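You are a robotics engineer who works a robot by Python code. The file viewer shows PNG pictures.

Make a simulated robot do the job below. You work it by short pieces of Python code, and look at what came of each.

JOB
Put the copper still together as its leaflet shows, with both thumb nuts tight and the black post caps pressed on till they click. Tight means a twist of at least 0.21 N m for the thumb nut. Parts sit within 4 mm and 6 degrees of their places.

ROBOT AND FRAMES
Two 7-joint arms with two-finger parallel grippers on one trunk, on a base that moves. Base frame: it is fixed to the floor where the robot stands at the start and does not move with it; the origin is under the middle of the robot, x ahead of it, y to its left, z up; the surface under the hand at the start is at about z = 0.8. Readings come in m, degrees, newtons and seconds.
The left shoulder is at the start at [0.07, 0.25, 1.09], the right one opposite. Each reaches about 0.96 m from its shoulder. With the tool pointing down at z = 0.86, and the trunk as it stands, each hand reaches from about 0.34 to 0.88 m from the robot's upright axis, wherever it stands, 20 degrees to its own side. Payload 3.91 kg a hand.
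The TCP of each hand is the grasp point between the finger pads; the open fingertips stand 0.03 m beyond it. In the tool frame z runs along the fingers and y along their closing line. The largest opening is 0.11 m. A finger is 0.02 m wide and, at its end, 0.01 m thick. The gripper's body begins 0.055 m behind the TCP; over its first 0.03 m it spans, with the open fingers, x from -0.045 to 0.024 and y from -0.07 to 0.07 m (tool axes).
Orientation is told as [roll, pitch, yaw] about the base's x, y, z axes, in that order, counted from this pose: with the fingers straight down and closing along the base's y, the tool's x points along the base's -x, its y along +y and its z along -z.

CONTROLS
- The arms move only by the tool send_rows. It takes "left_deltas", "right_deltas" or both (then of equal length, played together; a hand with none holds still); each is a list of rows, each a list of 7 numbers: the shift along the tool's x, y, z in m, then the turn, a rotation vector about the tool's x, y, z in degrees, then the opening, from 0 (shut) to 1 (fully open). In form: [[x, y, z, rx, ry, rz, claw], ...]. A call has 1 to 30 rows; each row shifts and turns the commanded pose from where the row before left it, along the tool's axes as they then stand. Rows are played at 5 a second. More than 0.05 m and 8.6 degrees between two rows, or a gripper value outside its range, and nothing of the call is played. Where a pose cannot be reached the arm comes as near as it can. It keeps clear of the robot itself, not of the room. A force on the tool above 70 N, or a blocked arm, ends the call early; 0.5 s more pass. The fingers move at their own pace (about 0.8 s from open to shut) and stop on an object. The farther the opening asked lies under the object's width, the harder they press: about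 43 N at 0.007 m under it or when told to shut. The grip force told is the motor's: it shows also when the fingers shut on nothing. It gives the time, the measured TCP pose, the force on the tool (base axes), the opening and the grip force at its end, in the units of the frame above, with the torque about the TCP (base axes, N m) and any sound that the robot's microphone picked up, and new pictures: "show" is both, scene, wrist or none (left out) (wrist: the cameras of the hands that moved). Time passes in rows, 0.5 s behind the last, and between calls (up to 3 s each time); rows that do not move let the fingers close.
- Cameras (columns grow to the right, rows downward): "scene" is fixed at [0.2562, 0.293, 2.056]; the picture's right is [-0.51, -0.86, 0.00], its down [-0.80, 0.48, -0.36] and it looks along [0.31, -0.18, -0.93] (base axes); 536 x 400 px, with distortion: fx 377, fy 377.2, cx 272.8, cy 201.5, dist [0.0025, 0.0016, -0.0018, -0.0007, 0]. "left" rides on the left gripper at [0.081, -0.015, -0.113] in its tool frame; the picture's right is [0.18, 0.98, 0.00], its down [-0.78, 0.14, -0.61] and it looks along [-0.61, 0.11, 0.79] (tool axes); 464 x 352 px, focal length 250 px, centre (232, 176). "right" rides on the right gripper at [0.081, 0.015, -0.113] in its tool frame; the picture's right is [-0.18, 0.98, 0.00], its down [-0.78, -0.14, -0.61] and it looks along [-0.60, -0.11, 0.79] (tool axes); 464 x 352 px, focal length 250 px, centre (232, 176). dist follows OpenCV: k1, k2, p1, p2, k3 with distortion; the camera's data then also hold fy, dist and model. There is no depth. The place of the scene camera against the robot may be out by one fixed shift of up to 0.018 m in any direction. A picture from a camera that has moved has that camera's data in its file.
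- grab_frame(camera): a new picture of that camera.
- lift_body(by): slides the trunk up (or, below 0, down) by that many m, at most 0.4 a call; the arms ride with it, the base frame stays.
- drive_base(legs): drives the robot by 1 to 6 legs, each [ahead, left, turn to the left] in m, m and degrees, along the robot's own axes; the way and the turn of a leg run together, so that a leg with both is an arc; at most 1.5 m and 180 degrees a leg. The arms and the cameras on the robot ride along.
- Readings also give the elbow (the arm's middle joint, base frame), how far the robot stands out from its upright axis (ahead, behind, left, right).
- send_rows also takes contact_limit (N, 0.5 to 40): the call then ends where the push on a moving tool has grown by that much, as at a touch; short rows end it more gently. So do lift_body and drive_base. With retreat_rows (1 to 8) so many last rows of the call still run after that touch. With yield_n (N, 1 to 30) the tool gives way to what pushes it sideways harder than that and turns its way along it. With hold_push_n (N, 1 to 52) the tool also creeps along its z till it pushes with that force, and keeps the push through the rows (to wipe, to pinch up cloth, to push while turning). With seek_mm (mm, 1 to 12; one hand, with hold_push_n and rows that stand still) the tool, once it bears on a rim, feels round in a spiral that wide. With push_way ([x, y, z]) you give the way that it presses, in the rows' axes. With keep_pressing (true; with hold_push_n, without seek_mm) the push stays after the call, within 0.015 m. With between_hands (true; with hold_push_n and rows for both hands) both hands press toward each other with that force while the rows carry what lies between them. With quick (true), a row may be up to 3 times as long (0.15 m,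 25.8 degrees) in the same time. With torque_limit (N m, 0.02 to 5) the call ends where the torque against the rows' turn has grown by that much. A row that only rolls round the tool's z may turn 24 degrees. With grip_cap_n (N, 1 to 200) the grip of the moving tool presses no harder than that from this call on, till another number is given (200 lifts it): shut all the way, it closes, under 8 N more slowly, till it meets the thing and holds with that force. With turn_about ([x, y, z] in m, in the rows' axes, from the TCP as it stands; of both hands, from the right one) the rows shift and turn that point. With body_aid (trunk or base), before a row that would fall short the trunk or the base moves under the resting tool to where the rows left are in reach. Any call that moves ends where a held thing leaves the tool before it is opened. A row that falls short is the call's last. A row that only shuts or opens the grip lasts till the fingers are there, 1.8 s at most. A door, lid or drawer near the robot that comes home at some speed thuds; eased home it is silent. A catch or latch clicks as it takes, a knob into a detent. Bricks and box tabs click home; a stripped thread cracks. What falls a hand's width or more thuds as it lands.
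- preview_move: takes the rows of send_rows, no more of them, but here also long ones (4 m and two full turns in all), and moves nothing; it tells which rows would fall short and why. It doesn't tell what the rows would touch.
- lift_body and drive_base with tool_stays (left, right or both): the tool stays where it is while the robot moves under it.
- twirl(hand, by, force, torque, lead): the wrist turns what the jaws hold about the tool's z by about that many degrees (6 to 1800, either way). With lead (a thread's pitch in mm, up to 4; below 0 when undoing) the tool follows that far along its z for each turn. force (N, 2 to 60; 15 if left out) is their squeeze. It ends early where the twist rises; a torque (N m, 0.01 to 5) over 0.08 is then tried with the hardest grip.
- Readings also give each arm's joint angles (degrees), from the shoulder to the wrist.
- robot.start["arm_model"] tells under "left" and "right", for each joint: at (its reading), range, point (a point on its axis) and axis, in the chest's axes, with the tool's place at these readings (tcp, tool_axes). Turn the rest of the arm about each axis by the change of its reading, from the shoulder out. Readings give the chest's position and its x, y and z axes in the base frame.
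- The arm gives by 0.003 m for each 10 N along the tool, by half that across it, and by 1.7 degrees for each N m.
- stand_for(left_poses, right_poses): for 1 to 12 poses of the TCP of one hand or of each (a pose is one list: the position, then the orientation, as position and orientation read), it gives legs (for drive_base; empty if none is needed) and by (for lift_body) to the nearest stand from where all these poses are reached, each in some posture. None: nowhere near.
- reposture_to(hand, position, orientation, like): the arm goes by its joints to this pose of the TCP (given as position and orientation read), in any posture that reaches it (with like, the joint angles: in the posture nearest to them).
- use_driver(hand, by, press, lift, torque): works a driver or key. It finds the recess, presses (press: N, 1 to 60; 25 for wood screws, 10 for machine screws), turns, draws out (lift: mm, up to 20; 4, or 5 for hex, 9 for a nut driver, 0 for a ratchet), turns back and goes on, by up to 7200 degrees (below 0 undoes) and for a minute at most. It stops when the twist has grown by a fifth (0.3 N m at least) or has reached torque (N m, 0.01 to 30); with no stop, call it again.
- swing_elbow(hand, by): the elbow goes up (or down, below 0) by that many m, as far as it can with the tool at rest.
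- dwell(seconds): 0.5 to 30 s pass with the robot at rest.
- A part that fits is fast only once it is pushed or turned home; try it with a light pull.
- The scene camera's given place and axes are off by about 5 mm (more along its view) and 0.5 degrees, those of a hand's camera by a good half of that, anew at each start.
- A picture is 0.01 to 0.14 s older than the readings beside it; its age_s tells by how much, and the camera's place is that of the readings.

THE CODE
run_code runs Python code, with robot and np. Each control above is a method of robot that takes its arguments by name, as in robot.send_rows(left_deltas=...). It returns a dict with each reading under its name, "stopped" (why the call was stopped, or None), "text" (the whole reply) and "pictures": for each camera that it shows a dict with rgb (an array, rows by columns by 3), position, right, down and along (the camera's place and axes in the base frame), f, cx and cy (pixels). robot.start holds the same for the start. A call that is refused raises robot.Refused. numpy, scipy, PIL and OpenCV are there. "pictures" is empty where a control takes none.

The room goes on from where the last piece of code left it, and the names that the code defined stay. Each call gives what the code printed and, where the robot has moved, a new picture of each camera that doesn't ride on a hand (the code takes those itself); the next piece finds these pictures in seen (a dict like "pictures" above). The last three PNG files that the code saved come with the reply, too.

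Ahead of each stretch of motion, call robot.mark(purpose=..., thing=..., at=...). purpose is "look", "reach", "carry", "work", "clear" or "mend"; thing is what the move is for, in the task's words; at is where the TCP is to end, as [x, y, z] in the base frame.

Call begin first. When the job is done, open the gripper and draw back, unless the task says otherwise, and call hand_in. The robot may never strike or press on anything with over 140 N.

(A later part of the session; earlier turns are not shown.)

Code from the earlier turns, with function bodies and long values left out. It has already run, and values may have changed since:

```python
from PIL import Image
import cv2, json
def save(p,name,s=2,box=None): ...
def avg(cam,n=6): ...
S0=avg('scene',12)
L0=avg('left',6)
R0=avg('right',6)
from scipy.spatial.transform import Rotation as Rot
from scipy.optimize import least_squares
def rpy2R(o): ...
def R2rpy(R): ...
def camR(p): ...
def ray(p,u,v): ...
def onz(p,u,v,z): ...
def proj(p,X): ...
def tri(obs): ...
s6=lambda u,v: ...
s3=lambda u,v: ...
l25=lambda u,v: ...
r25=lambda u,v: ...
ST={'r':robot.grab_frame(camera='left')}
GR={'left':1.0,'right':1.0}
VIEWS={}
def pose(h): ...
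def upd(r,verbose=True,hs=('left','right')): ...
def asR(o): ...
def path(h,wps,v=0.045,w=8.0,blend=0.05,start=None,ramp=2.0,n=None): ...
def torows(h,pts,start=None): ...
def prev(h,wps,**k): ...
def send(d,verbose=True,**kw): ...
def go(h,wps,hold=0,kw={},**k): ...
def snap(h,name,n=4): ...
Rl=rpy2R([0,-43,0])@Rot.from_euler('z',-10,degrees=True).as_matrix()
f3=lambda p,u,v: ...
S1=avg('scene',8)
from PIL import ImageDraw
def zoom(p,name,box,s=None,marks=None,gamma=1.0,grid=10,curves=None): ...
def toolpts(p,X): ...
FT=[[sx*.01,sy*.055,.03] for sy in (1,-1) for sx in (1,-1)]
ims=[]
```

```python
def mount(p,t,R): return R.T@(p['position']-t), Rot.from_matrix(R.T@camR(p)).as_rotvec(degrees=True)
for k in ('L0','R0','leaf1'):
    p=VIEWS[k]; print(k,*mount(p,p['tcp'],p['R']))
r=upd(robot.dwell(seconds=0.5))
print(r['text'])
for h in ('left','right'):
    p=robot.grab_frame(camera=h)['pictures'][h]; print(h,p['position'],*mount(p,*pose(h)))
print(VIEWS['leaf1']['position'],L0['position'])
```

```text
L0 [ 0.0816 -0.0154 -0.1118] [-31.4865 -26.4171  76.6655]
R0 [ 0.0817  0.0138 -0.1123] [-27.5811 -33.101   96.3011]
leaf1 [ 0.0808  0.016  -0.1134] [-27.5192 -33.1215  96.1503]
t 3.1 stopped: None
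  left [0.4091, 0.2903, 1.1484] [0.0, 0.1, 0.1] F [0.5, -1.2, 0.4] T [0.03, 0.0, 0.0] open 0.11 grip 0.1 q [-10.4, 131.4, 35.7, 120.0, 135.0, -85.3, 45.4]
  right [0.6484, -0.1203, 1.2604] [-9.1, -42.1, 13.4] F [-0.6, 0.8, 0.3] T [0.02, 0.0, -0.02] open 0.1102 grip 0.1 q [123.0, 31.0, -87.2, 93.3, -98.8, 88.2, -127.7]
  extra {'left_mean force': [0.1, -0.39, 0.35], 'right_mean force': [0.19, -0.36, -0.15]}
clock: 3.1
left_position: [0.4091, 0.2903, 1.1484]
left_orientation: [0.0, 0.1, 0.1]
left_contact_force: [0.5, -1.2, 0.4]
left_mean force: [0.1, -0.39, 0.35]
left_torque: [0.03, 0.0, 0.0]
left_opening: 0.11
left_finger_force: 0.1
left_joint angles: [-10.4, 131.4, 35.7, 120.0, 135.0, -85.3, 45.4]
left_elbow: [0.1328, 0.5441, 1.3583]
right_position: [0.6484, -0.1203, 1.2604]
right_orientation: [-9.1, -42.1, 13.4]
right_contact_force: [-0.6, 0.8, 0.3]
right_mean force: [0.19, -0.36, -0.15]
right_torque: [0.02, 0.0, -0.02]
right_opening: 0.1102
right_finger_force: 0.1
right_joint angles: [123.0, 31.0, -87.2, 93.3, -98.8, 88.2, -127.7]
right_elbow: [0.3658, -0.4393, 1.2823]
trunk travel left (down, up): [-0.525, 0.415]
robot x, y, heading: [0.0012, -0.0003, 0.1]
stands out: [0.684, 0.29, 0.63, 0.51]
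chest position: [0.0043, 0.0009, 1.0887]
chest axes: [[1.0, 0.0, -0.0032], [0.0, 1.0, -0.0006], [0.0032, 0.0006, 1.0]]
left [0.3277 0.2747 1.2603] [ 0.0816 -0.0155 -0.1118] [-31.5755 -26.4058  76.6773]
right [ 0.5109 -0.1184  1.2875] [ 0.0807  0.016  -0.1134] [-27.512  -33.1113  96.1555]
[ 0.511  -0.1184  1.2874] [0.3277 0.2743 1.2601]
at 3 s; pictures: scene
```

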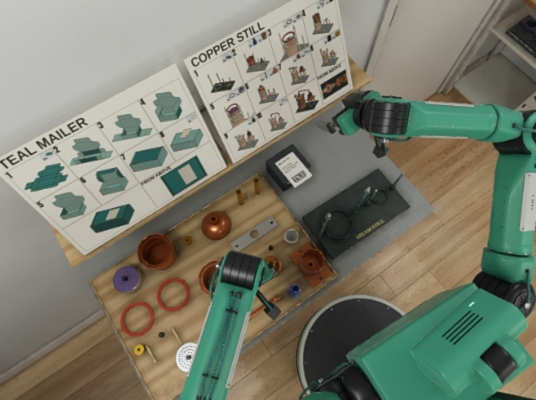

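```python
from scipy.sparse import lil_matrix
VIEWS['S']=S0; S0['hand']=None
OBS={}
def ob(name,view,box,s,u,v): OBS.setdefault(name,{})[view]=(box[0]+u/s-.5,box[1]+v/s-.5)
def obs(view,box,s,**k):
    for n,(u,v) in k.items(): ob(n,view,box,s,u,v)
obs('R0',(20,0),7,baseNR=(166,148),baseFR=(624,916),post2=(108,817),post1=(702,676),rodR=(855,869),colR=(912,770),ringS=(683,511),foot2=(432,594),foot1=(893,477),rodRb=(1160,388))
obs('R0',(240,0),6,baseFL=(317,536),rodL=(518,499),colL=(464,436),rodLb=(236,189),barh1=(693,603),barh0=(966,536),barh2=(1257,470),barc1=(641,679),barc2=(1298,530),barc3=(1335,382),barc4=(641,547),cap1=(943,280),funnel=(673,329),condh1=(608,65),condc1=(432,171),condc2=(790,70),lab1=(35,985),lab2=(299,926),trayFR=(457,1122))
obs('L0',(0,0),6,baseFL=(402,644),rodLb=(265,339),barh0=(974,826),barh2=(1189,850),barc2=(1231,899),barc3=(1235,797),funnel=(582,584),condh1=(597,354),condc1=(455,387),condc2=(754,414),lab1=(46,958),lab2=(303,972),dome=(1213,1204),cap1=(890,626))
obs('L0',(220,0),6,nut1=(190,1134),nut2=(1239,697),cap2=(1002,668),knob=(1080,284),sieve=(1046,260),gask1=(624,866),gask2=(991,901),st1=(1272,491),st2=(1160,677))
obs('S',(190,165),9,baseFL=(1008,474),rodL=(1254,453),barh1=(735,517),barh0=(578,621),barh2=(422,730),barc1=(733,456),barc2=(357,707),barc4=(797,535),cap1=(728,744),funnel=(912,639),condh1=(995,776),condc1=(1058,686),condc2=(894,816),lab1=(1103,95),lab2=(945,208),trayFR=(622,68),dome=(211,486),rodLb=(1172,638))
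obs('S',(85,220),9,nut1=(922,183),nut2=(485,1166),cap2=(688,1033),knob=(927,1237),gask1=(794,673),gask2=(471,891),st1=(634,1280),st2=(555,1132))
obs('S',(290,150),9,baseNR=(1083,510),baseFR=(797,165),post2=(1018,207),post1=(777,364),rodR=(712,346),ringS=(808,426),rodRb=(580,568))
del OBS['sieve']
def obf(name,view,u,v): OBS.setdefault(name,{})[view]=(463-(u/3-.5),351-(v/3-.5))
for n,a,b in [('lf1',(1060,266),(1078,832)),('shelfR',(1113,238),(1268,843)),('lf2',(1037,208),(1003,639)),('lf3',(962,259),(768,645)),('lf4',(778,347),(205,615))]:
    ob(n,'S',(0,0),3,*a); obf(n,'leaf1',*b)
FING={'right':[((1,1),(319.6,111.3)),((-1,1),(318.5,139.0)),((1,-1),(145.0,139.7)),((-1,-1),(155.8,163.6))],
      'left':[((1,1),(320.5,139.6)),((-1,1),(310.0,163.8)),((1,-1),(142.4,109.5)),((-1,-1),(143.4,137.8))]}
FOPEN={'right':.1102,'left':.11}
VERT=[('rodL','rodLb'),('rodL','colL'),('rodR','rodRb'),('rodR','colR'),('post1','foot1'),('post2','foot2')]
PLANE=[['baseNR','baseFR','baseFL','rodLb','rodRb'],['barh1','barh0','barh2','barc1','barc2','barc3','barc4'],['rodL','rodR'],['post1','post2'],['colL','colR'],['foot1','foot2'],['nut1','nut2'],['cap1','cap2'],['gask1','gask2'],['condh1','condc1','condc2'],['st1','st2']]
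WT={'lf1':.4,'lf2':.4,'lf3':.4,'lf4':.3,'shelfR':.3,'rodLb':.4,'rodRb':.4,'trayFR':.5,'st1':.5,'st2':.5}
def M0(h):
    vs=[p for p in VIEWS.values() if p['hand']==h]
    m=np.mean([p['R'].T@(p['position']-p['tcp']) for p in vs]+[np.array([.081,.015 if h=='right' else -.015,-.113])]*3,0)
    Q=Rot.from_matrix([p['R'].T@camR(p) for p in vs]).mean().as_matrix(); return m,Q
def rv(x): return cv2.Rodrigues(np.asarray(x,float))[0]
CAL={'S':np.zeros(6),'left':np.zeros(6),'right':np.zeros(6),'fg':np.array([.01,.03,0])}; DV={}; PT={}
WCAM=[0.5]
def toolest(p,m0):
    m,Q=m0; Rc=camR(p)@Q.T; R=p['R']@rv(0.6*Rot.from_matrix(p['R'].T@Rc).as_rotvec())
    return (1-WCAM[0])*p['tcp']+WCAM[0]*(p['position']-R@m),R
def mk(pos,Rc,p):
    q={k:p[k] for k in ('f','cx','cy','fy','dist','rgb') if k in p}; q.update(position=pos,right=Rc[:,0],down=Rc[:,1],along=Rc[:,2]); return q
def cam(name,cal=None,dv=None,m0=None,te=None):
    cal=cal or CAL; p=VIEWS[name]; h=p['hand']
    if h is None: return mk(p['position']+cal['S'][:3],camR(p)@rv(cal['S'][3:]),p)
    m,Q=m0 or M0(h); t,R=te or toolest(p,(m,Q)); d=DV.get(name,np.zeros(6)) if dv is None else dv
    t=t+d[:3];R=R@rv(d[3:])
    q=mk(t+R@(m+cal[h][:3]),R@Q@rv(cal[h][3:]),p); q['tcp']=t;q['R']=R; return q
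def toolcam(h,cal=None,m0=None):
    cal=cal or CAL; m,Q=m0 or M0(h); return mk(m+cal[h][:3],Q@rv(cal[h][3:]),L0)
def BA(verbose=True):
    names=list(OBS); vs=sorted({v for o in OBS.values() for v in o if VIEWS[v]['hand']}); m0={h:M0(h) for h in ('left','right')}
    TE={v:toolest(VIEWS[v],m0[VIEWS[v]['hand']]) for v in vs}
    X0=[]
    for n in names:
        if n in PT: X0.append(PT[n])
        elif len(OBS[n])>1: X0.append(tri([(cam(v),*uv) for v,uv in OBS[n].items()])[0])
        else: v,uv=list(OBS[n].items())[0]; X0.append(onz(cam(v),*uv,.85))
    x0=np.r_[CAL['S'],CAL['left'],CAL['right'],CAL['fg'],np.concatenate([DV.get(v,np.zeros(6)) for v in vs]),np.ravel(X0)]
    ix={n:i for i,n in enumerate(names)}; byv={v:[n for n in names if v in OBS[n]] for v in vs+[k for k in VIEWS if VIEWS[k]['hand'] is None]}
    byv={v:l for v,l in byv.items() if l}
    UV={v:np.array([OBS[n][v] for n in l]) for v,l in byv.items()}; W={v:np.array([WT.get(n,1) for n in l])[:,None] for v,l in byv.items()}; II={v:[ix[n] for n in l] for v,l in byv.items()}
    def un(x): return {'S':x[:6],'left':x[6:12],'right':x[12:18],'fg':x[18:21]},dict(zip(vs,x[21:21+6*len(vs)].reshape(-1,6))),x[21+6*len(vs):].reshape(-1,3)
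    def f(x):
        cal,dv,X=un(x); r=[]
        for v in byv:
            h=VIEWS[v]['hand']; c=cam(v,cal,dv.get(v),m0.get(h),TE.get(v)); r.append(((proj(c,X[II[v]])-UV[v])*W[v]/(.3 if h is None else .45)).ravel())
        w,zt,e=cal['fg']
        for h in FING:
            c=toolcam(h,cal,m0[h]); r.append(((proj(c,[[s[0]*w,s[1]*(FOPEN[h]/2+e),zt] for s,_ in FING[h]])-[u for _,u in FING[h]])/.35).ravel())
            r.append(cal[h]/np.r_[[.002]*3,[.005]*3])
        r.append(cal['S']/np.r_[[.012]*3,[.008]*3]); r.append((cal['fg']-[.01,.03,0])/[.0005,.0007,.0004])
        for v in vs: r.append(dv[v]/np.r_[[.0005]*3,[.0008]*3])
        for a,b in VERT:
            if a in ix and b in ix: r.append((X[ix[a]]-X[ix[b]])[:2]/.0003)
        for g in PLANE:
            z=X[[ix[n] for n in g if n in ix],2]; r.append((z-z.mean())/.0003)
        return np.concatenate(r)
    s=least_squares(f,x0,x_scale=.001,loss='soft_l1',f_scale=2,max_nfev=40)
    cal,dv,X=un(s.x); CAL.update(cal); DV.update(dv); PT.update(dict(zip(names,X)))
    print('cost',s.cost,len(s.fun))
    if verbose:
        for k in ('S','left','right'): print(k,CAL[k][:3]*1e3,np.degrees(CAL[k][3:]))
        print('fg',CAL['fg'])
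        for v in vs: print(v,DV[v][:3]*1e3,np.degrees(DV[v][3:]))
    C={v:cam(v) for v in byv}
    for n in names:
        e={v:np.round(proj(C[v],PT[n])[0]-uv,1).tolist() for v,uv in OBS[n].items()}
        if verbose is True or (verbose and n in verbose) or np.abs(list(e.values())).max()>1.6: print(n,PT[n],e)
BA()
```

```text
cost 358.8577681446134 286
S [ 7.9749 16.6448 -9.0452] [ 0.0375  0.2263 -0.3043]
left [-1.1721  1.4767  0.914 ] [-0.2887 -0.2144 -0.2561]
right [ 0.2601 -0.5345 -2.2311] [-0.007   0.2511 -0.065 ]
fg [0.0098 0.0301 0.0014]
L0 [ 0.0818 -0.7248  0.2764] [ 0.0105 -0.0094  0.0012]
R0 [-0.8463 -0.2831 -0.1858] [-0.0044  0.0004  0.0066]
leaf1 [-0.039   0.3792 -0.1859] [-0.0086  0.0017 -0.0032]
baseNR [ 0.4096 -0.3367  0.8185] {'R0': [-0.3, 0.3], 'S': [-0.3, 0.4]}
baseFR [ 0.586  -0.3281  0.8184] {'R0': [-0.7, 0.3], 'S': [-0.5, 0.4]}
post2 [ 0.4978 -0.3231  0.9485] {'R0': [0.2, -0.0], 'S': [0.6, -0.1]}
post1 [ 0.4925 -0.2113  0.9485] {'R0': [0.1, -0.1], 'S': [0.2, 0.0]}
rodR [ 0.4966 -0.1627  1.028 ] {'R0': [-0.1, -0.0], 'S': [0.3, -1.9]}
colR [ 0.4969 -0.1632  0.9514] {'R0': [10.8, -16.2]}
ringS [ 0.6064 -0.5496  0.2224] {'R0': [0.2, -1.0], 'S': [0.0, -0.7]}
foot2 [ 0.4977 -0.3231  0.8307] {'R0': [0.1, 0.0]}
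foot1 [ 0.4925 -0.2113  0.8306] {'R0': [0.1, 0.2]}
rodRb [ 0.4965 -0.1626  0.8184] {'R0': [-5.1, 7.6], 'S': [0.2, -2.5]}
baseFL [0.5675 0.0068 0.8186] {'R0': [-0.2, -0.2], 'L0': [1.0, -0.0], 'S': [0.4, -0.3]}
rodL [ 0.4884 -0.0039  1.0282] {'R0': [-0.2, -0.4], 'S': [-3.4, -0.6]}
colL [ 0.4888 -0.0035  0.9514] {'R0': [-12.7, -13.0]}
rodLb [ 0.488  -0.0041  0.8185] {'R0': [4.1, 5.1], 'L0': [6.3, 4.4], 'S': [-2.6, -0.8]}
barh1 [0.6031 0.1085 0.8243] {'R0': [-0.1, 0.1], 'S': [-0.0, 0.2]}
barh0 [0.5971 0.1797 0.8242] {'R0': [0.2, 0.3], 'L0': [-0.4, 0.1], 'S': [0.1, 0.3]}
barh2 [0.5917 0.2507 0.8243] {'R0': [-0.1, 0.1], 'L0': [-0.2, -0.6], 'S': [-0.4, -0.0]}
barc1 [0.624  0.0967 0.8243] {'R0': [-0.0, 0.3], 'S': [0.1, 0.3]}
barc2 [0.6103 0.2669 0.8243] {'R0': [-0.1, -0.1], 'L0': [-0.2, 0.3], 'S': [-0.1, 0.2]}
barc3 [0.5715 0.2631 0.8242] {'R0': [0.3, -0.2], 'L0': [-0.6, 0.4]}
barc4 [0.5845 0.0925 0.8243] {'R0': [-0.2, 0.2], 'S': [-0.1, 0.4]}
cap1 [0.528  0.156  0.8309] {'R0': [0.4, 0.3], 'L0': [-0.5, -0.5], 'S': [-0.1, -0.0]}
funnel [0.5197 0.0817 0.8582] {'R0': [-0.0, 0.2], 'L0': [0.1, 0.3], 'S': [0.3, 0.4]}
condh1 [0.4702 0.0761 0.8192] {'R0': [0.0, -0.1], 'L0': [-0.3, 0.1], 'S': [-0.3, 0.0]}
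condc1 [0.4855 0.0368 0.8192] {'R0': [0.1, 0.6], 'L0': [0.1, -0.3], 'S': [0.3, 0.3]}
condc2 [0.4782 0.1172 0.8192] {'R0': [-0.1, -0.3], 'L0': [-0.3, -0.1], 'S': [-0.9, -0.3]}
lab1 [ 0.6604 -0.0871  0.8811] {'R0': [-0.0, 0.5], 'L0': [0.1, -0.1], 'S': [0.1, 0.3]}
lab2 [ 0.6529 -0.0118  0.88  ] {'R0': [0.0, -0.1], 'L0': [-0.1, 0.1], 'S': [0.0, -0.0]}
trayFR [0.7873 0.0505 0.8226] {'R0': [0.4, 0.3], 'S': [0.4, 0.1]}
dome [0.6903 0.2756 0.8898] {'L0': [-0.3, 0.1], 'S': [-0.1, 0.2]}
nut1 [0.6873 0.3819 0.8351] {'L0': [-0.2, 0.3], 'S': [0.0, 0.2]}
nut2 [0.4577 0.6535 0.8351] {'L0': [0.2, -0.1], 'S': [0.1, -0.2]}
cap2 [0.4629 0.5801 0.8311] {'L0': [-0.2, -0.5], 'S': [-0.3, -0.1]}
knob [0.3632 0.5355 0.843 ] {'L0': [0.2, -0.1], 'S': [0.0, -0.3]}
gask1 [0.5514 0.4982 0.8295] {'L0': [-0.1, 0.5], 'S': [0.2, 0.3]}
gask2 [0.5413 0.6246 0.8295] {'L0': [-0.1, 0.3], 'S': [0.1, 0.2]}
st1 [0.4014 0.6242 0.8345] {'L0': [0.7, -0.1], 'S': [0.4, -0.6]}
st2 [0.4563 0.628  0.8345] {'L0': [0.8, -0.1], 'S': [0.4, -0.6]}
lf1 [ 0.7448 -0.2495  1.1448] {'S': [0.2, 0.0], 'leaf1': [0.1, -0.0]}
shelfR [ 0.7511 -0.32    1.1362] {'S': [0.3, -0.3], 'leaf1': [0.2, -0.2]}
lf2 [ 0.7782 -0.2337  1.2022] {'S': [0.5, -0.1], 'leaf1': [0.4, -0.1]}
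lf3 [ 0.7651 -0.1443  1.2041] {'S': [1.2, -0.8], 'leaf1': [1.0, -0.5]}
lf4 [0.7619 0.0513 1.2168] {'S': [0.5, -1.0], 'leaf1': [0.7, -0.5]}
at 3 s; pictures: none, as the robot has not moved
```

```python
c=cam('R0')
for n,z in dict(rodL=1.05,rodR=1.05,colL=1.03,colR=1.03,ringS=.825).items(): PT[n]=onz(c,*OBS[n]['R0'],z)
del OBS['ringS']
BA(['rodL','rodR','colL','colR','rodLb','rodRb','post1','post2','foot1','foot2','baseFL','baseFR','baseNR','barh1','barh2','shelfR'])
print(np.linalg.norm(PT['rodL']-PT['rodR']),np.linalg.norm(PT['barh1']-PT['barh2']),np.linalg.norm(PT['post1']-PT['post2']))
```

```text
cost 34.884243788543344 282
S [13.0206  3.0066  7.4308] [-0.6096 -0.3466 -0.1069]
left [-2.4546  0.746   2.9587] [-0.3639  0.0936 -0.2084]
right [-0.7925  0.1293  0.0253] [-0.1923  0.0021 -0.1532]
fg [0.0096 0.0297 0.0005]
L0 [ 0.0899 -0.03    0.158 ] [-0.0013 -0.0081 -0.0039]
R0 [-0.1189  0.058  -0.1922] [ 0.0008 -0.0029 -0.0018]
leaf1 [ 0.0087 -0.0331  0.0204] [ 0.0012 -0.0001  0.0008]
baseNR [ 0.4117 -0.3396  0.8135] {'R0': [0.0, -0.1], 'S': [-0.0, -0.1]}
baseFR [ 0.5896 -0.3308  0.8135] {'R0': [-0.1, -0.2], 'S': [-0.2, -0.1]}
post2 [ 0.499  -0.3208  0.9511] {'R0': [0.1, 0.1], 'S': [0.2, 0.1]}
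post1 [ 0.4938 -0.21    0.9511] {'R0': [-0.1, 0.1], 'S': [0.0, 0.2]}
rodR [ 0.4911 -0.1541  1.0443] {'R0': [-0.0, -0.3], 'S': [0.2, -0.0]}
colR [ 0.4909 -0.1542  1.0181] {'R0': [0.2, 0.3]}
foot2 [ 0.499  -0.3208  0.8355] {'R0': [0.0, 0.0]}
foot1 [ 0.4937 -0.21    0.8355] {'R0': [0.1, 0.1]}
rodRb [ 0.4911 -0.1542  0.8135] {'R0': [-0.3, 0.4], 'S': [-0.6, 0.5]}
baseFL [0.5714 0.007  0.8134] {'R0': [0.3, -0.3], 'L0': [0.2, 0.2], 'S': [0.6, -0.5]}
rodL [ 0.484  -0.0093  1.0443] {'R0': [0.1, -0.2], 'S': [-0.1, -0.9]}
colL [ 0.484  -0.0092  1.0181] {'R0': [-0.2, -0.1]}
rodLb [ 0.484  -0.0094  0.8135] {'R0': [0.7, 0.1], 'L0': [0.7, -0.8], 'S': [-0.0, -0.1]}
barh1 [0.609  0.11   0.8152] {'R0': [-0.1, 0.0], 'S': [-0.1, 0.1]}
barh2 [0.5975 0.2538 0.8152] {'R0': [-0.1, 0.1], 'L0': [0.1, -0.5], 'S': [-0.2, -0.1]}
shelfR [ 0.7548 -0.3224  1.1358] {'S': [0.1, -0.0], 'leaf1': [0.1, -0.0]}
0.14499655696970776 0.14427122921008192 0.11086986542099639
at 3 s; pictures: none, as the robot has not moved
```

```python
from scipy.ndimage import map_coordinates, gaussian_filter
def circ(x,y,z,r,n=120,a0=0,a1=360):
    a=np.radians(np.linspace(a0,a1,n,endpoint=False)); return np.stack([x+r*np.cos(a),y+r*np.sin(a),np.full(n,z)],1)
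def Z(box,s,pts): return [(box[0]+u/s-.5,box[1]+v/s-.5) for u,v in pts]
def cres(c,q,uv):
    P=proj(c,circ(*q,n=360)); uv=np.asarray(uv,float)
    i=np.argmin(((P[None]-uv[:,None])**2).sum(2),1); t=P[(i+1)%360]-P[i-1]; t/=np.linalg.norm(t,axis=1)[:,None]
    d=uv-P[i]; return d[:,0]*t[:,1]-d[:,1]*t[:,0]
def getc(v): return cam(v) if isinstance(v,str) else v
def fitc(picks,z=None,r=None,z0=.85,xy=None,name=''):
    items=list(picks.items()) if isinstance(picks,dict) else picks
    C=[(getc(v),uv) for v,uv in items]
    X=np.array([onz(C[0][0],*uv,z or z0) for uv in C[0][1]]); q0=np.r_[X.mean(0),np.linalg.norm(X-X.mean(0),axis=1).mean()]
    free=[True,True,z is None,r is None]
    if r: q0[3]=r
    if xy is not None: q0[:2]=xy; free[0]=free[1]=False
    def full(x): q=q0.copy(); q[free]=x; return q
    s=least_squares(lambda x:np.concatenate([cres(c,full(x),uv) for c,uv in C]),q0[free],x_scale=.001,loss='soft_l1',f_scale=.5)
    q=full(s.x); print(name,q,'rms',np.sqrt(np.mean(s.fun**2)).round(2)); return q
def edgepts(c,q,rng=2.0,n=72,a0=0,a1=360,thr=6,sign=0):
    im=gaussian_filter(c['rgb'].astype(float),(.6,.6,0))
    P=proj(c,circ(*q,n=n,a0=a0,a1=a1)); P2=proj(c,circ(*q,n=n,a0=a0+.5,a1=a1+.5)); t=P2-P; t/=np.linalg.norm(t,axis=1)[:,None]
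    nn=np.stack([t[:,1],-t[:,0]],1); nn*=np.sign(((P-proj(c,q[:3]))*nn).sum(1))[:,None]
    s=np.arange(-rng,rng+.01,.1); out=[]
    for p,k in zip(P,nn):
        if not(2<p[0]<im.shape[1]-3 and 2<p[1]<im.shape[0]-3): continue
        f=lambda o:np.stack([map_coordinates(im[...,ch],[p[1]+(s+o)*k[1],p[0]+(s+o)*k[0]],order=1,mode='nearest') for ch in range(3)],1)
        dd=f(.5)-f(-.5); g=np.linalg.norm(dd,axis=1) if sign==0 else sign*dd.sum(1)/1.7
        i=np.argmax(g)
        if 0<i<len(s)-1 and g[i]>thr:
            w=np.clip(g-.8*g[i],0,None)*(abs(s-s[i])<1); out.append(p+(w@s/w.sum())*k)
    return out
def refine(q,views,z=None,r=None,rng=2.0,name='',sign=0):
    """views: list of view or (view,a0,a1)"""
    q=np.array(q,float)
    for it in range(2):
        pk=[]
        for v in views:
            v=v if isinstance(v,tuple) else (v,0,360); c=getc(v[0]); e=edgepts(c,q,rng if it==0 else min(rng,1.5),a0=v[1],a1=v[2],sign=sign)
            if e: pk.append((c,e))
        free=[True,True,z is None,r is None]; q0=q.copy()
        if z: q0[2]=z
        if r: q0[3]=r
        def full(x): qq=q0.copy(); qq[free]=x; return qq
        s=least_squares(lambda x:np.concatenate([cres(c,full(x),uv) for c,uv in pk]),q0[free],x_scale=.001,loss='cauchy',f_scale=.4); q=full(s.x)
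    print(name,q,'med',np.median(abs(s.fun)).round(2),len(s.fun)); return q
CC={}
La=lambda *p:Z((220,0),6,p); Lc=lambda *p:Z((0,0),6,p); Sb=lambda *p:Z((190,165),9,p); Sc=lambda *p:Z((85,220),9,p); Ra=lambda *p:Z((20,0),7,p); Rb=lambda *p:Z((240,0),6,p)
CC['g1']=refine([.556,.503,.822,.052],['S',('L0',150,330)],name='g1',rng=3)
CC['g1']=refine(fitc({'S':Sc((645,690),(810,520),(945,660),(780,826),(690,575),(900,770)),'L0':La((467,885),(660,733),(783,840),(540,775))}),['S','L0'],name='g1')
CC['g1i']=refine(fitc({'S':Sc((682,690),(810,553),(912,660),(780,790)),'L0':La((497,885),(660,767),(750,840))}),['S','L0'],name='g1i')
CC['g2']=refine(fitc({'S':Sc((318,910),(485,733),(625,870),(455,1050)),'L0':La((830,935),(1040,772),(1152,865),(940,1030))}),['S','L0'],name='g2')
CC['col']=refine(fitc({'L0':La((50,790),(253,606),(452,780),(240,967)),'S':Sb((80,1010),(130,895),(220,863),(130,1140))}),[('S',-20,140),'L0'],name='col')
CC['boil']=fitc({'S':Sc((473,290),(650,118),(792,250),(610,437),(520,165),(750,375)),'L0':La((313,1285),(490,1163),(634,1275),(380,1195),(590,1195))},name='boil')
CC['sieve']=refine(fitc({'L0':La((878,320),(1110,84),(1215,200),(985,434)),'S':Sc((818,1245),(950,1100),(900,1367))}),['L0',('S',20,180)],name='sieve')
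CC['funnel']=refine(fitc({'R0':Rb((564,360),(700,218),(782,300),(645,439)),'L0':Lc((491,565),(560,498),(673,605),(605,670)),'S':Sb((847,640),(912,575),(977,638),(912,704))}),['S','L0','R0'],name='funnel',rng=1.2)
CC['cond']=fitc({'L0':Lc((207,75),(300,265),(470,347),(585,215),(540,90)),'S':Sb((1110,760),(1204,860),(1110,965),(1000,865))},name='cond')
CC['coil']=fitc({'L0':Lc((870,555),(925,505),(990,570),(935,624)),'S':Sb((690,865),(728,838),(766,875))},name='coil')
CC['dome']=fitc({'R0':Rb((1035,835),(1150,680),(1300,618),(1070,910)),'L0':Lc((1095,1075),(1230,962),(1366,1075)),'S':Sb((100,550),(230,675),(372,540))},name='dome')
for k in ('dome','nut1','nut2','cap1','cap2','knob','condh1','funnel','barh0','barc1','barc2','barc3','barc4','trayFR'): print(k,PT[k])
cur=lambda v:[proj(cam(v),circ(*q,n=50)) for q in CC.values()]
zoom(L0,'a.png',(0,0,464,230),4,curves=cur('L0')); zoom(S0,'b.png',(85,165,345,385),6,curves=cur('S'))
```

```text
g1 [0.5615 0.5073 0.8099 0.0541] med 0.28 139
 [0.5597 0.5069 0.8195 0.053 ] rms 0.24
g1 [0.5599 0.5067 0.8148 0.0539] med 0.25 121
 [0.559  0.5056 0.8217 0.0416] rms 0.13
g1i [0.5601 0.5058 0.8177 0.0402] med 0.22 122
 [0.55   0.6375 0.8172 0.0528] rms 0.23
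g2 [0.5485 0.6366 0.8194 0.0527] med 0.29 140
 [0.5204 0.3592 0.8874 0.0555] rms 0.48
col [0.522  0.3601 0.8817 0.0547] med 0.19 137
boil [0.699  0.4884 0.8822 0.0578] rms 0.49
 [0.3657 0.5468 0.8085 0.0422] rms 0.2
sieve [0.3657 0.5467 0.8084 0.042 ] med 0.15 134
 [0.5246 0.0823 0.8507 0.024 ] rms 0.25
funnel [0.5251 0.0825 0.852  0.0237] med 0.25 193
cond [0.4169 0.0742 0.886  0.037 ] rms 0.35
coil [0.4721 0.1932 0.9187 0.0137] rms 0.19
dome [0.6989 0.2794 0.8105 0.0525] rms 0.3
dome [0.6995 0.2788 0.8795]
nut1 [0.6984 0.3885 0.8207]
nut2 [0.4626 0.6687 0.8207]
cap1 [0.5327 0.1578 0.8216]
cap2 [0.4669 0.5905 0.8215]
knob [0.3654 0.5475 0.8263]
condh1 [0.4737 0.0767 0.8111]
funnel [0.5238 0.0824 0.8511]
barh0 [0.6029 0.1819 0.8151]
barc1 [0.6303 0.098  0.8151]
barc2 [0.6164 0.2703 0.8151]
barc3 [0.5768 0.2662 0.8151]
barc4 [0.5901 0.0937 0.8152]
trayFR [0.7987 0.0514 0.8098]
a.png box (0, 0) scale 4
b.png box (85, 165) scale 6
at 3 s; pictures: a.png, b.png
```

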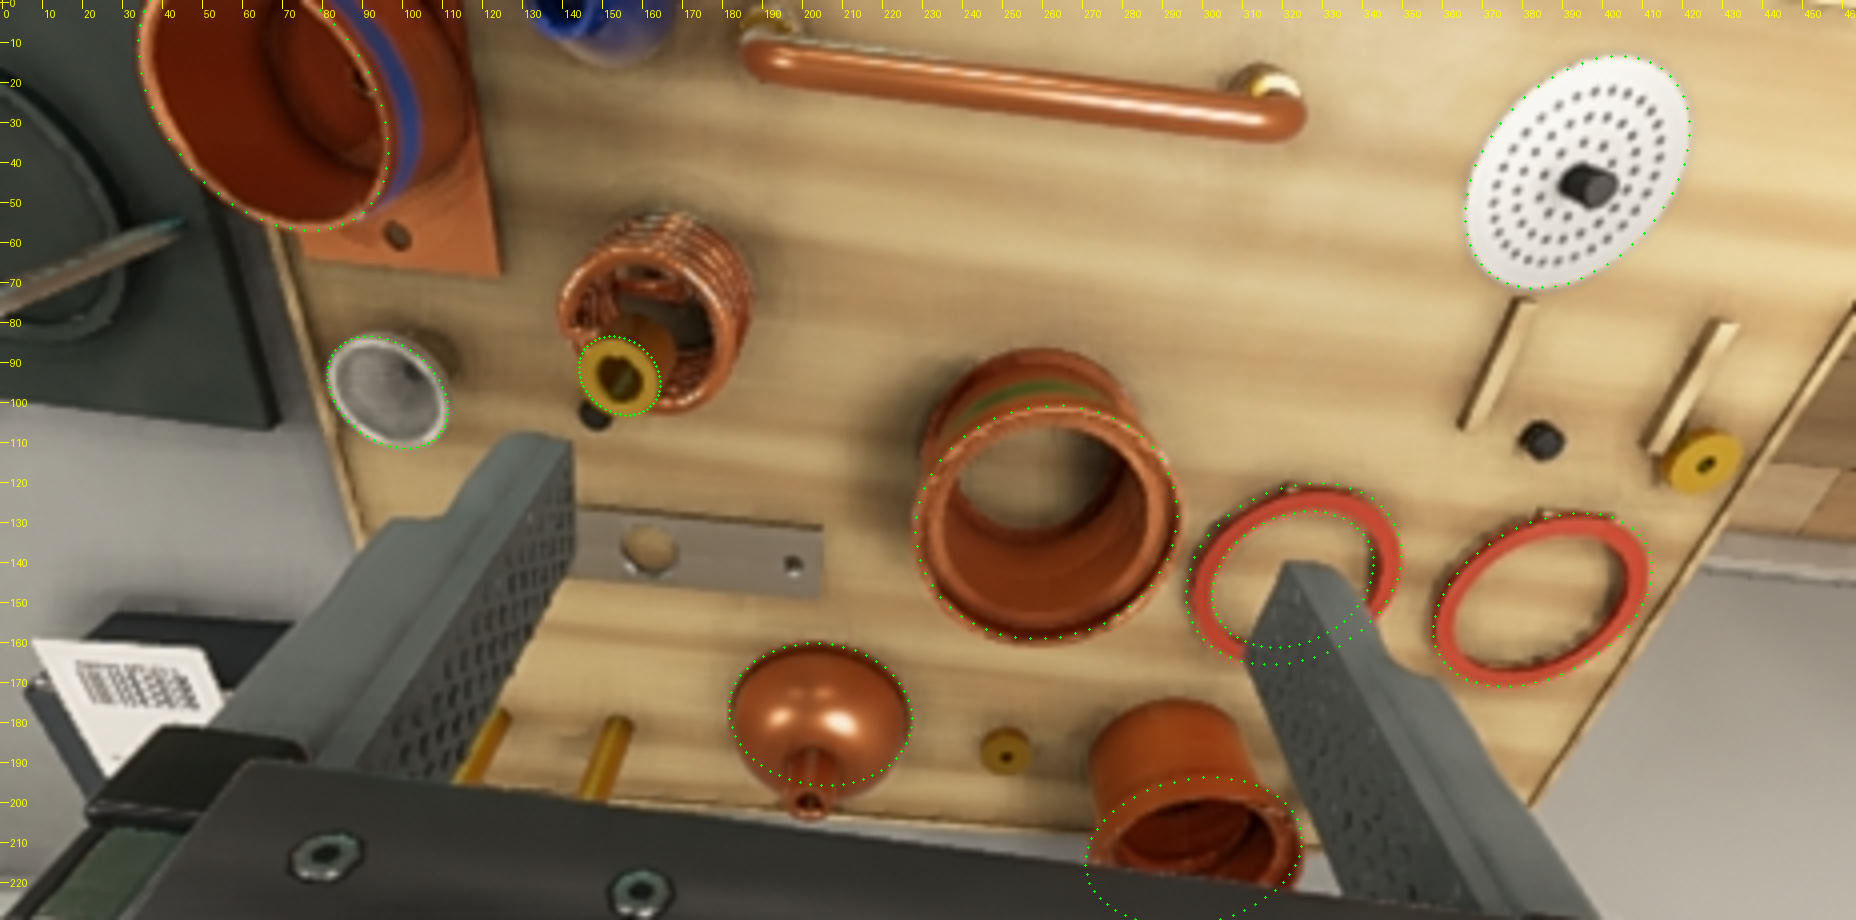

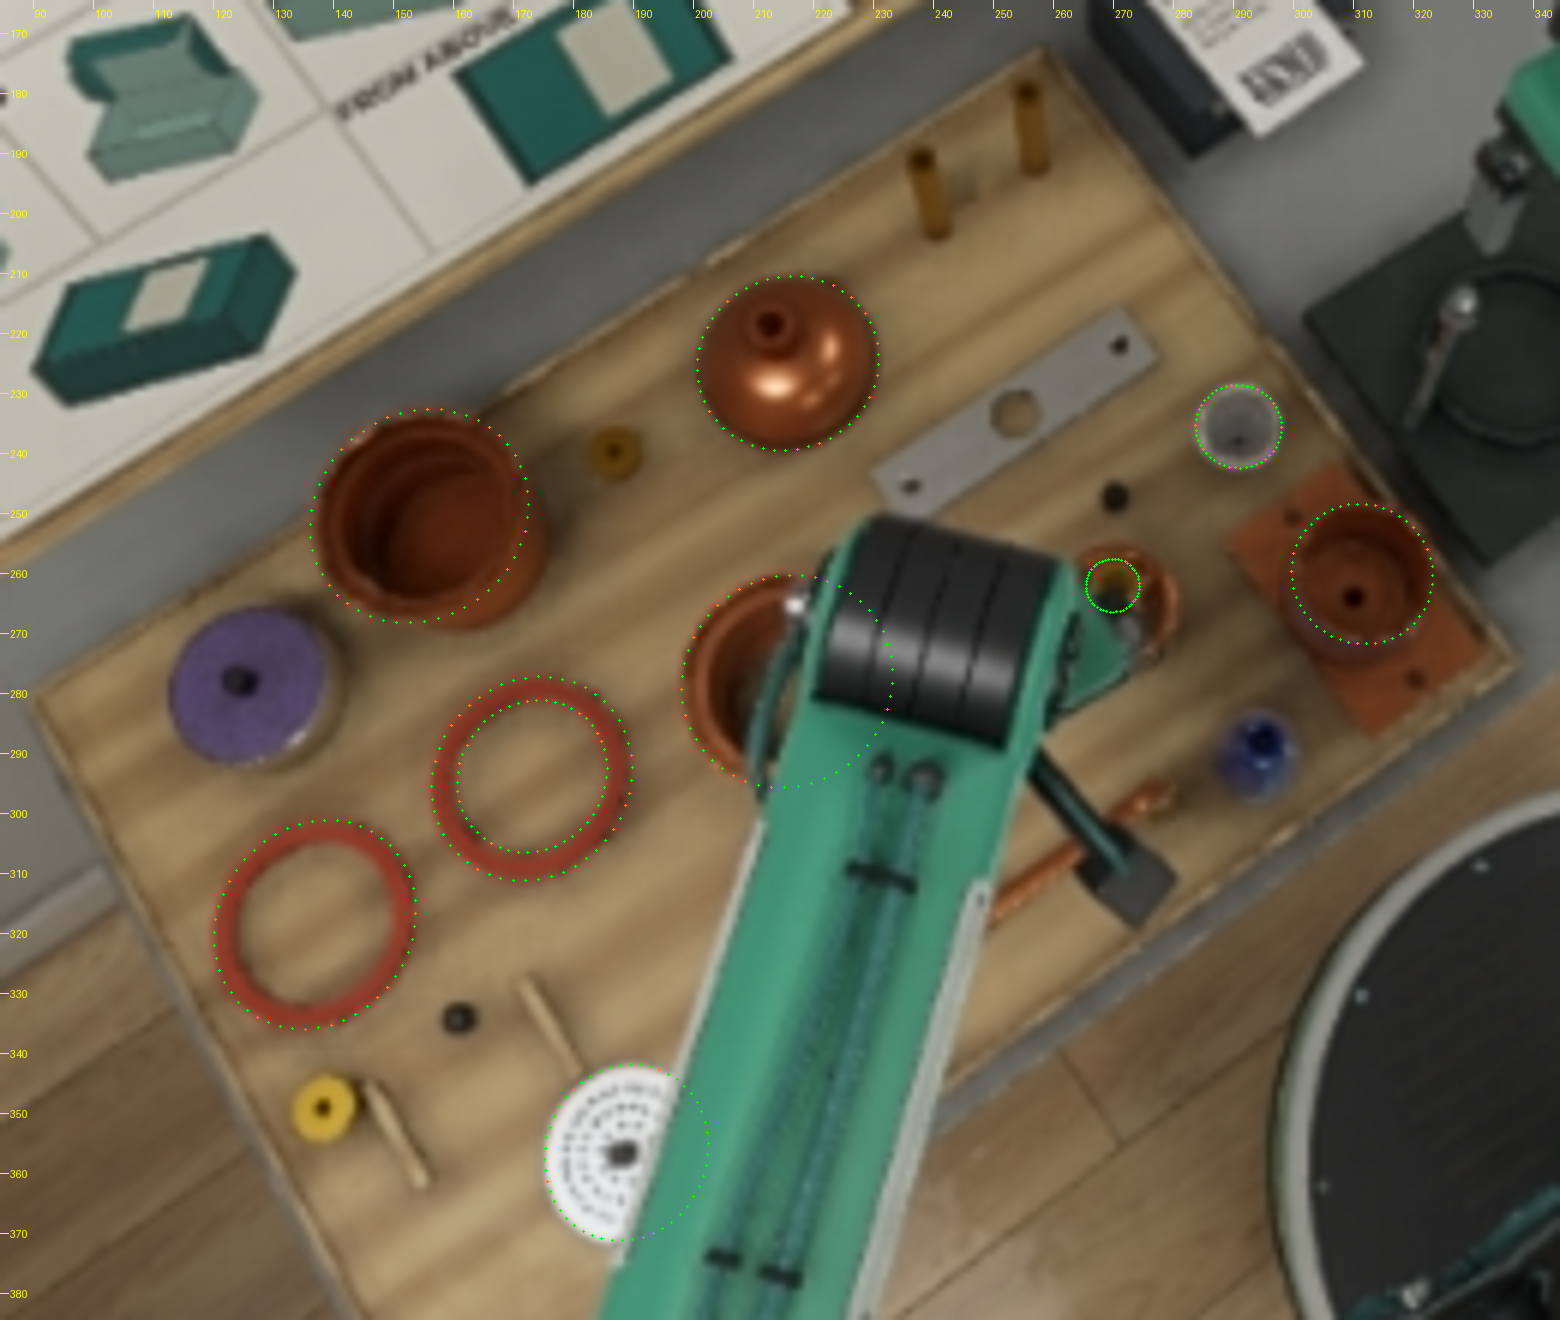

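```python
cS=cam('S')
for uv in [(1113,238),(700,497),(450,657),(222,798)]:
    print('shelf',onz(cS,uv[0]/3-.5,uv[1]/3-.5,1.136))
cR=cam('leaf1')
o,d=ray(cR,*f3(None,1268,882)[1:]); t=(0.7548-o[0])/d[0]; print('shelf under',o+t*d)
tc=toolcam('right')
for uv in Rb((481,672),(545,657),(580,668),(668,778),(745,788),(880,945),(1020,1105)):
    o,d=ray(tc,*uv); print('finger',o+d*(0.0096-o[0])/d[0]-[0,.0551,0])
CC['flask']=fitc({'L0':Lc((797,20),(850,57),(912,12)),'S':Sb((915,1110),(950,1078),(984,1110),(950,1145))},name='flask')
CC['flaskb']=fitc({'L0':Lc((860,75),(920,98),(985,70),(1012,15)),'S':Sb((882,1150),(935,1203),(996,1150))},name='flaskb')
c0=cam('R0')
CC['ringS']=fitc({'R0':Ra((545,470),(645,375),(775,440),(610,600),(570,545))},z=.8195,name='ringS')
CC['ringB']=fitc({'R0':Ra((1220,280),(1300,80),(1480,585),(1300,490))+Rb((172,240),(100,430),(100,70))},z=.8215,name='ringB')
CC['ringBi']=fitc({'R0':Ra((1248,280),(1325,95),(1480,553),(1320,468))+Rb((143,240),(80,405),(80,90))},z=.8215,name='ringBi')
print((PT['rodL']+PT['rodR'])/2,(PT['post1']+PT['post2'])/2)
for top,bot in (((596,135),(608,250)),((437,238),(461,345))):
    b=onz(cS,*Sb(bot)[0],.806); o,d=ray(cS,*Sb(top)[0]); t=((b-o)[:2]@d[:2])/(d[:2]@d[:2]); print('sleeve',b,o+t*d)
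def boxlines(c,t,R,lo,hi):
    out=[]
    import itertools
    V=np.array(list(itertools.product(*zip(lo,hi))))
    for i in range(8):
        for j in range(i):
            if (V[i]!=V[j]).sum()==1: out.append(proj(c,t+np.linspace(V[i],V[j],12)@R.T))
    return out
ims=[]
for im,v,box in ((S0,'R0',(320,125,410,215)),(S1,'leaf1',(320,80,410,170))):
    c=cam(v); ims.append(np.asarray(zoom(im,None,box,9,gamma=.7,curves=boxlines(cS,c['tcp'],c['R'],(-.045,-.07,-.085),(.024,.07,-.055)),marks=proj(cS,[c['tcp'],c['position'],c['tcp']-.19*c['R'][:,2]]))))
Image.fromarray(np.concatenate(ims,1)).save('a.png')
```

```text
shelf [ 0.7548 -0.322   1.136 ]
shelf [0.7141 0.1656 1.136 ]
shelf [0.6896 0.4234 1.136 ]
shelf [0.6729 0.6352 1.136 ]
shelf under [ 0.7548 -0.3244  1.1207]
finger [0.0096 0.0005 0.0296]
finger [0.0096 0.007  0.0306]
finger [0.0096 0.0093 0.027 ]
finger [0.0096 0.0094 0.0039]
finger [0.0096 0.0144 0.0005]
finger [ 0.0096  0.0143 -0.0232]
finger [ 0.0096  0.0144 -0.0411]
flask [0.3719 0.1616 0.8563 0.0129] rms 0.44
flaskb [0.3707 0.1664 0.8259 0.0237] rms 0.54
ringS [ 0.4962 -0.2657  0.8195  0.0292] rms 0.24
ringB [ 0.4878 -0.0818  0.8215  0.0542] rms 0.43
ringBi [ 0.4862 -0.0822  0.8215  0.0477] rms 0.55
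[ 0.4875 -0.0817  1.0443] [ 0.4964 -0.2654  0.9511]
sleeve [0.7335 0.0955 0.806 ] [0.7332 0.0949 0.9197]
sleeve [0.728  0.1654 0.806 ] [0.7277 0.1646 0.9184]
at 3 s; pictures: a.png
```

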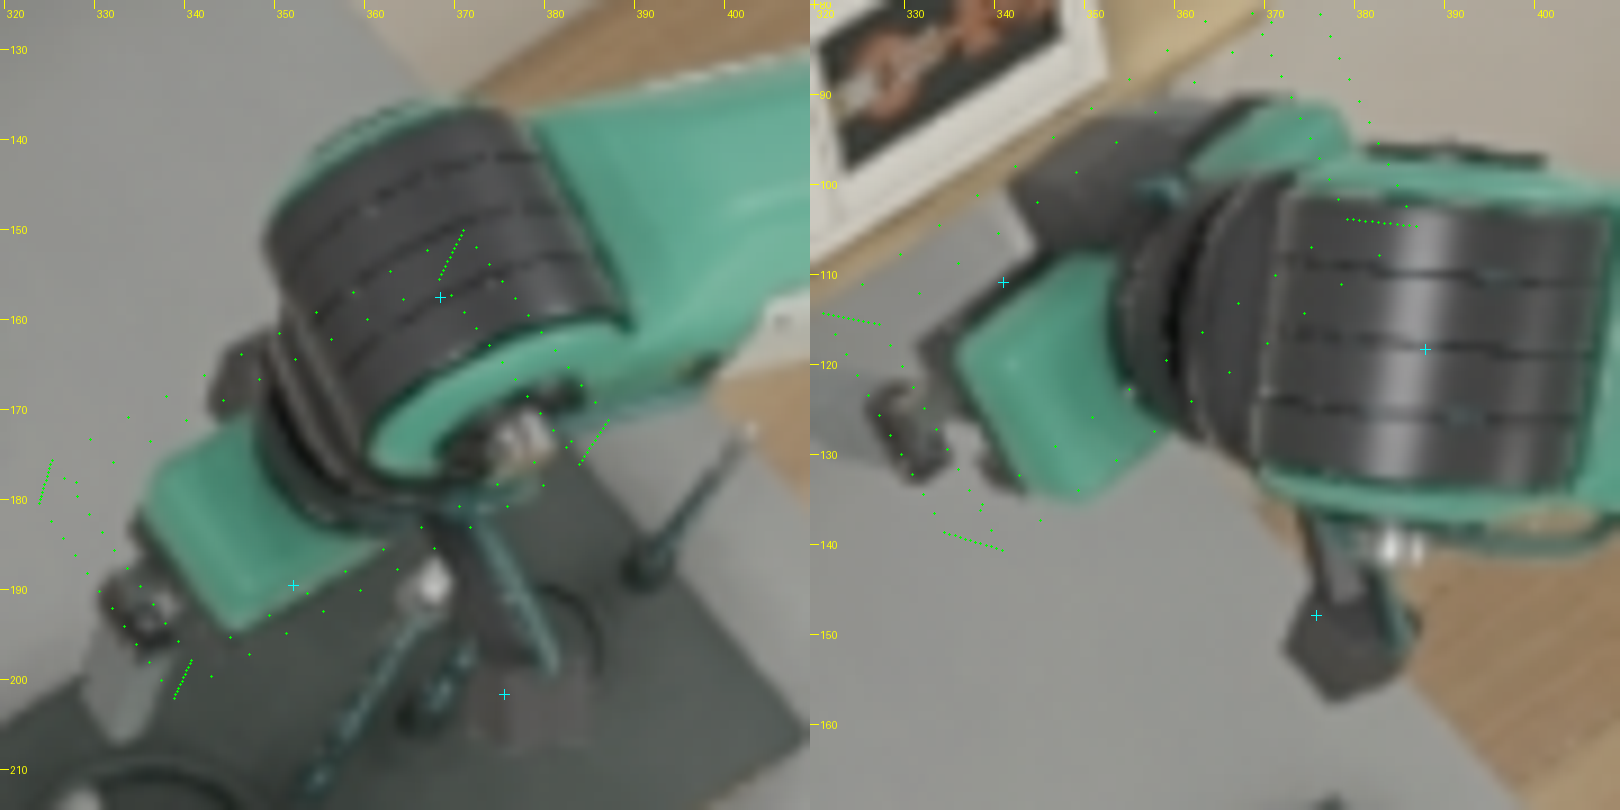

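```python
def Rt(yaw,lean=0): return rpy2R([0,-lean,yaw])
def at(C,R,d): return np.array(C,float)-d*R[:,2]   # TCP that puts tool point z=d at C
def op(w): return w/0.11
def up(z): return np.array([0,0,z])
def both(wl,wr,kl={},kr={},hold=0,kw={},dry=False,delay={}):
    pl=path('left',wl,**kl);pr=path('right',wr,**kr)
    d={'left':torows('left',pl),'right':torows('right',pr)}
    for h,k in delay.items(): d[h]=[[0,0,0,0,0,0,GR[h]]]*k+d[h]
    n=max(map(len,d.values()))+hold
    for h in d: d[h]+=[[0,0,0,0,0,0,d[h][-1][6]]]*(n-len(d[h]))
    if dry: print(n,robot.preview_move(left_deltas=d['left'][:30],right_deltas=d['right'][:30])['text']); return
    return send(d,**kw)
Rf=Rt(10,28); Rb_=Rt(0,20)
wr=[([0.50,-0.03,1.18],Rt(10,34),op(.08)),([0.37,0.13,1.04],Rf,op(.06)),(at([.371,.163,.852],Rf,.018+.06),Rf,op(.055))]
wl=[([0.58,0.45,1.04],Rt(0,15),op(.06)),([0.665,0.488,0.955],Rb_,op(.045))]
both(wl,wr,dry=True)
print(wr[-1][0])
for yaw in (10,0,-20):
    R=Rt(yaw,28); prev('right',[([0.50,-0.03,1.18],Rt(10,34)),(at([.371,.163,.852],R,.018),R)])
```

```text
15 every row is in reach
[0.3349 0.1566 0.9209]
right 15 every row is in reach
right 15 every row is in reach
right 15 every row is in reach
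at 3 s; pictures: scene
```

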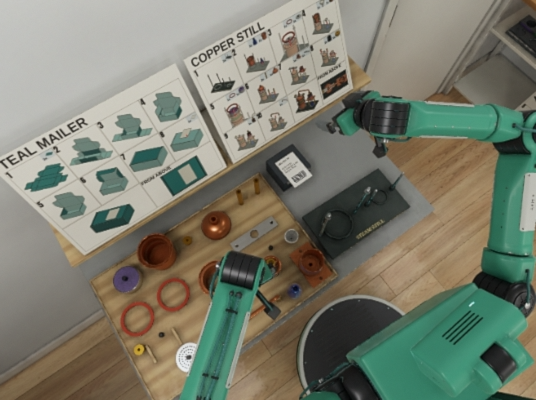

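```python
CMD={'left':(np.array(robot.start['left_position']),rpy2R(robot.start['left_orientation'])),'right':(np.array([0.65,-0.12,1.26]),Rl)}
def send(d,verbose=True,**kw):
    n=max(len(x) for x in d.values())
    for h in d: d[h]=d[h]+[[0,0,0,0,0,0,d[h][-1][6]]]*(n-len(d[h]))
    for i in range(0,n,30):
        r=robot.send_rows(**{h+'_deltas':d[h][i:i+30] for h in d},**kw)
        upd(r,verbose and (i+30>=n or bool(r['stopped'])),tuple(d))
        for h in d:
            GR[h]=d[h][i:i+30][-1][6]; p,R=CMD[h]
            for w in d[h][i:i+30]: p=p+R@np.array(w[:3]); R=R@rv(np.radians(w[3:6]))
            CMD[h]=(p,R); q,Q=pose(h)
            if verbose: print('   read-cmd',h,((q-p)*1e3).round(1),Rot.from_matrix(Q@R.T).as_rotvec(degrees=True).round(2))
            if r['stopped'] or 'hold_push_n' in kw or 'yield_n' in kw: CMD[h]=(q,Q)
        if r['stopped']: break
    return r
def snap(h,name,n=4):
    p=avg(h,n); p['hand']=h; p['tcp'],p['R']=pose(h); p['open']=ST['r'][h+'_opening']; p['cmd']=CMD[h]; VIEWS[name]=p
    m,Q=M0(h); print('   snap',name,'cam-read',((p['position']-p['R']@m-p['tcp'])*1e3).round(1),Rot.from_matrix(camR(p)@Q.T@p['R'].T).as_rotvec(degrees=True).round(2)); return p
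robot.mark(purpose='reach',thing='blue flask (right hand) and boiler (left hand)',at=[0.363,0.162,0.868])
both(wl,wr)
snap('left','L1');snap('right','R1')
zoom(VIEWS['L1'],'a.png',(0,0,464,230),4,gamma=.75,curves=[proj(cam('L1'),circ(*CC[k],n=60)) for k in ('boil','g1')])
zoom(VIEWS['R1'],'b.png',(0,0,464,230),4,gamma=.8,curves=[proj(cam('R1'),circ(*CC[k],n=40)) for k in ('flask','flaskb','cond','coil')])
```

```text
t 7.4 stopped: None
  left [0.6635, 0.4852, 0.9585] [-0.1, -19.9, 0.0] F [-0.6, 0.3, 0.6] T [-0.02, 0.03, -0.02] open 0.0452 grip 0.1 q [-44.4, 125.8, 29.3, 89.2, 109.3, -52.2, 20.2]
  right [0.3355, 0.1554, 0.9202] [-0.3, -28.2, 9.8] F [1.1, -0.6, -0.5] T [-0.01, 0.02, 0.01] open 0.0548 grip 0.0 q [109.8, -11.6, -99.7, 119.2, -103.8, 83.7, -56.6]
  extra {"left joints allow a turn about the tool's z of": [190.0, -170.0], "right joints allow a turn about the tool's z of": [240.0, -110.0]}
   read-cmd left [-2.  -2.8  2.8] [-0.19  0.2  -0.03]
   read-cmd right [-1.2 -0.8  0.6] [-0.18 -0.13 -0.43]
   snap L1 cam-read [ 0.1  0.8 -0.5] [ 0.02 -0.01  0.01]
   snap R1 cam-read [-2.1  0.2  0.5] [-0.    0.11  0.1 ]
a.png box (0, 0) scale 4
b.png box (0, 0) scale 4
at 7 s; pictures: scene, a.png, b.png
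```

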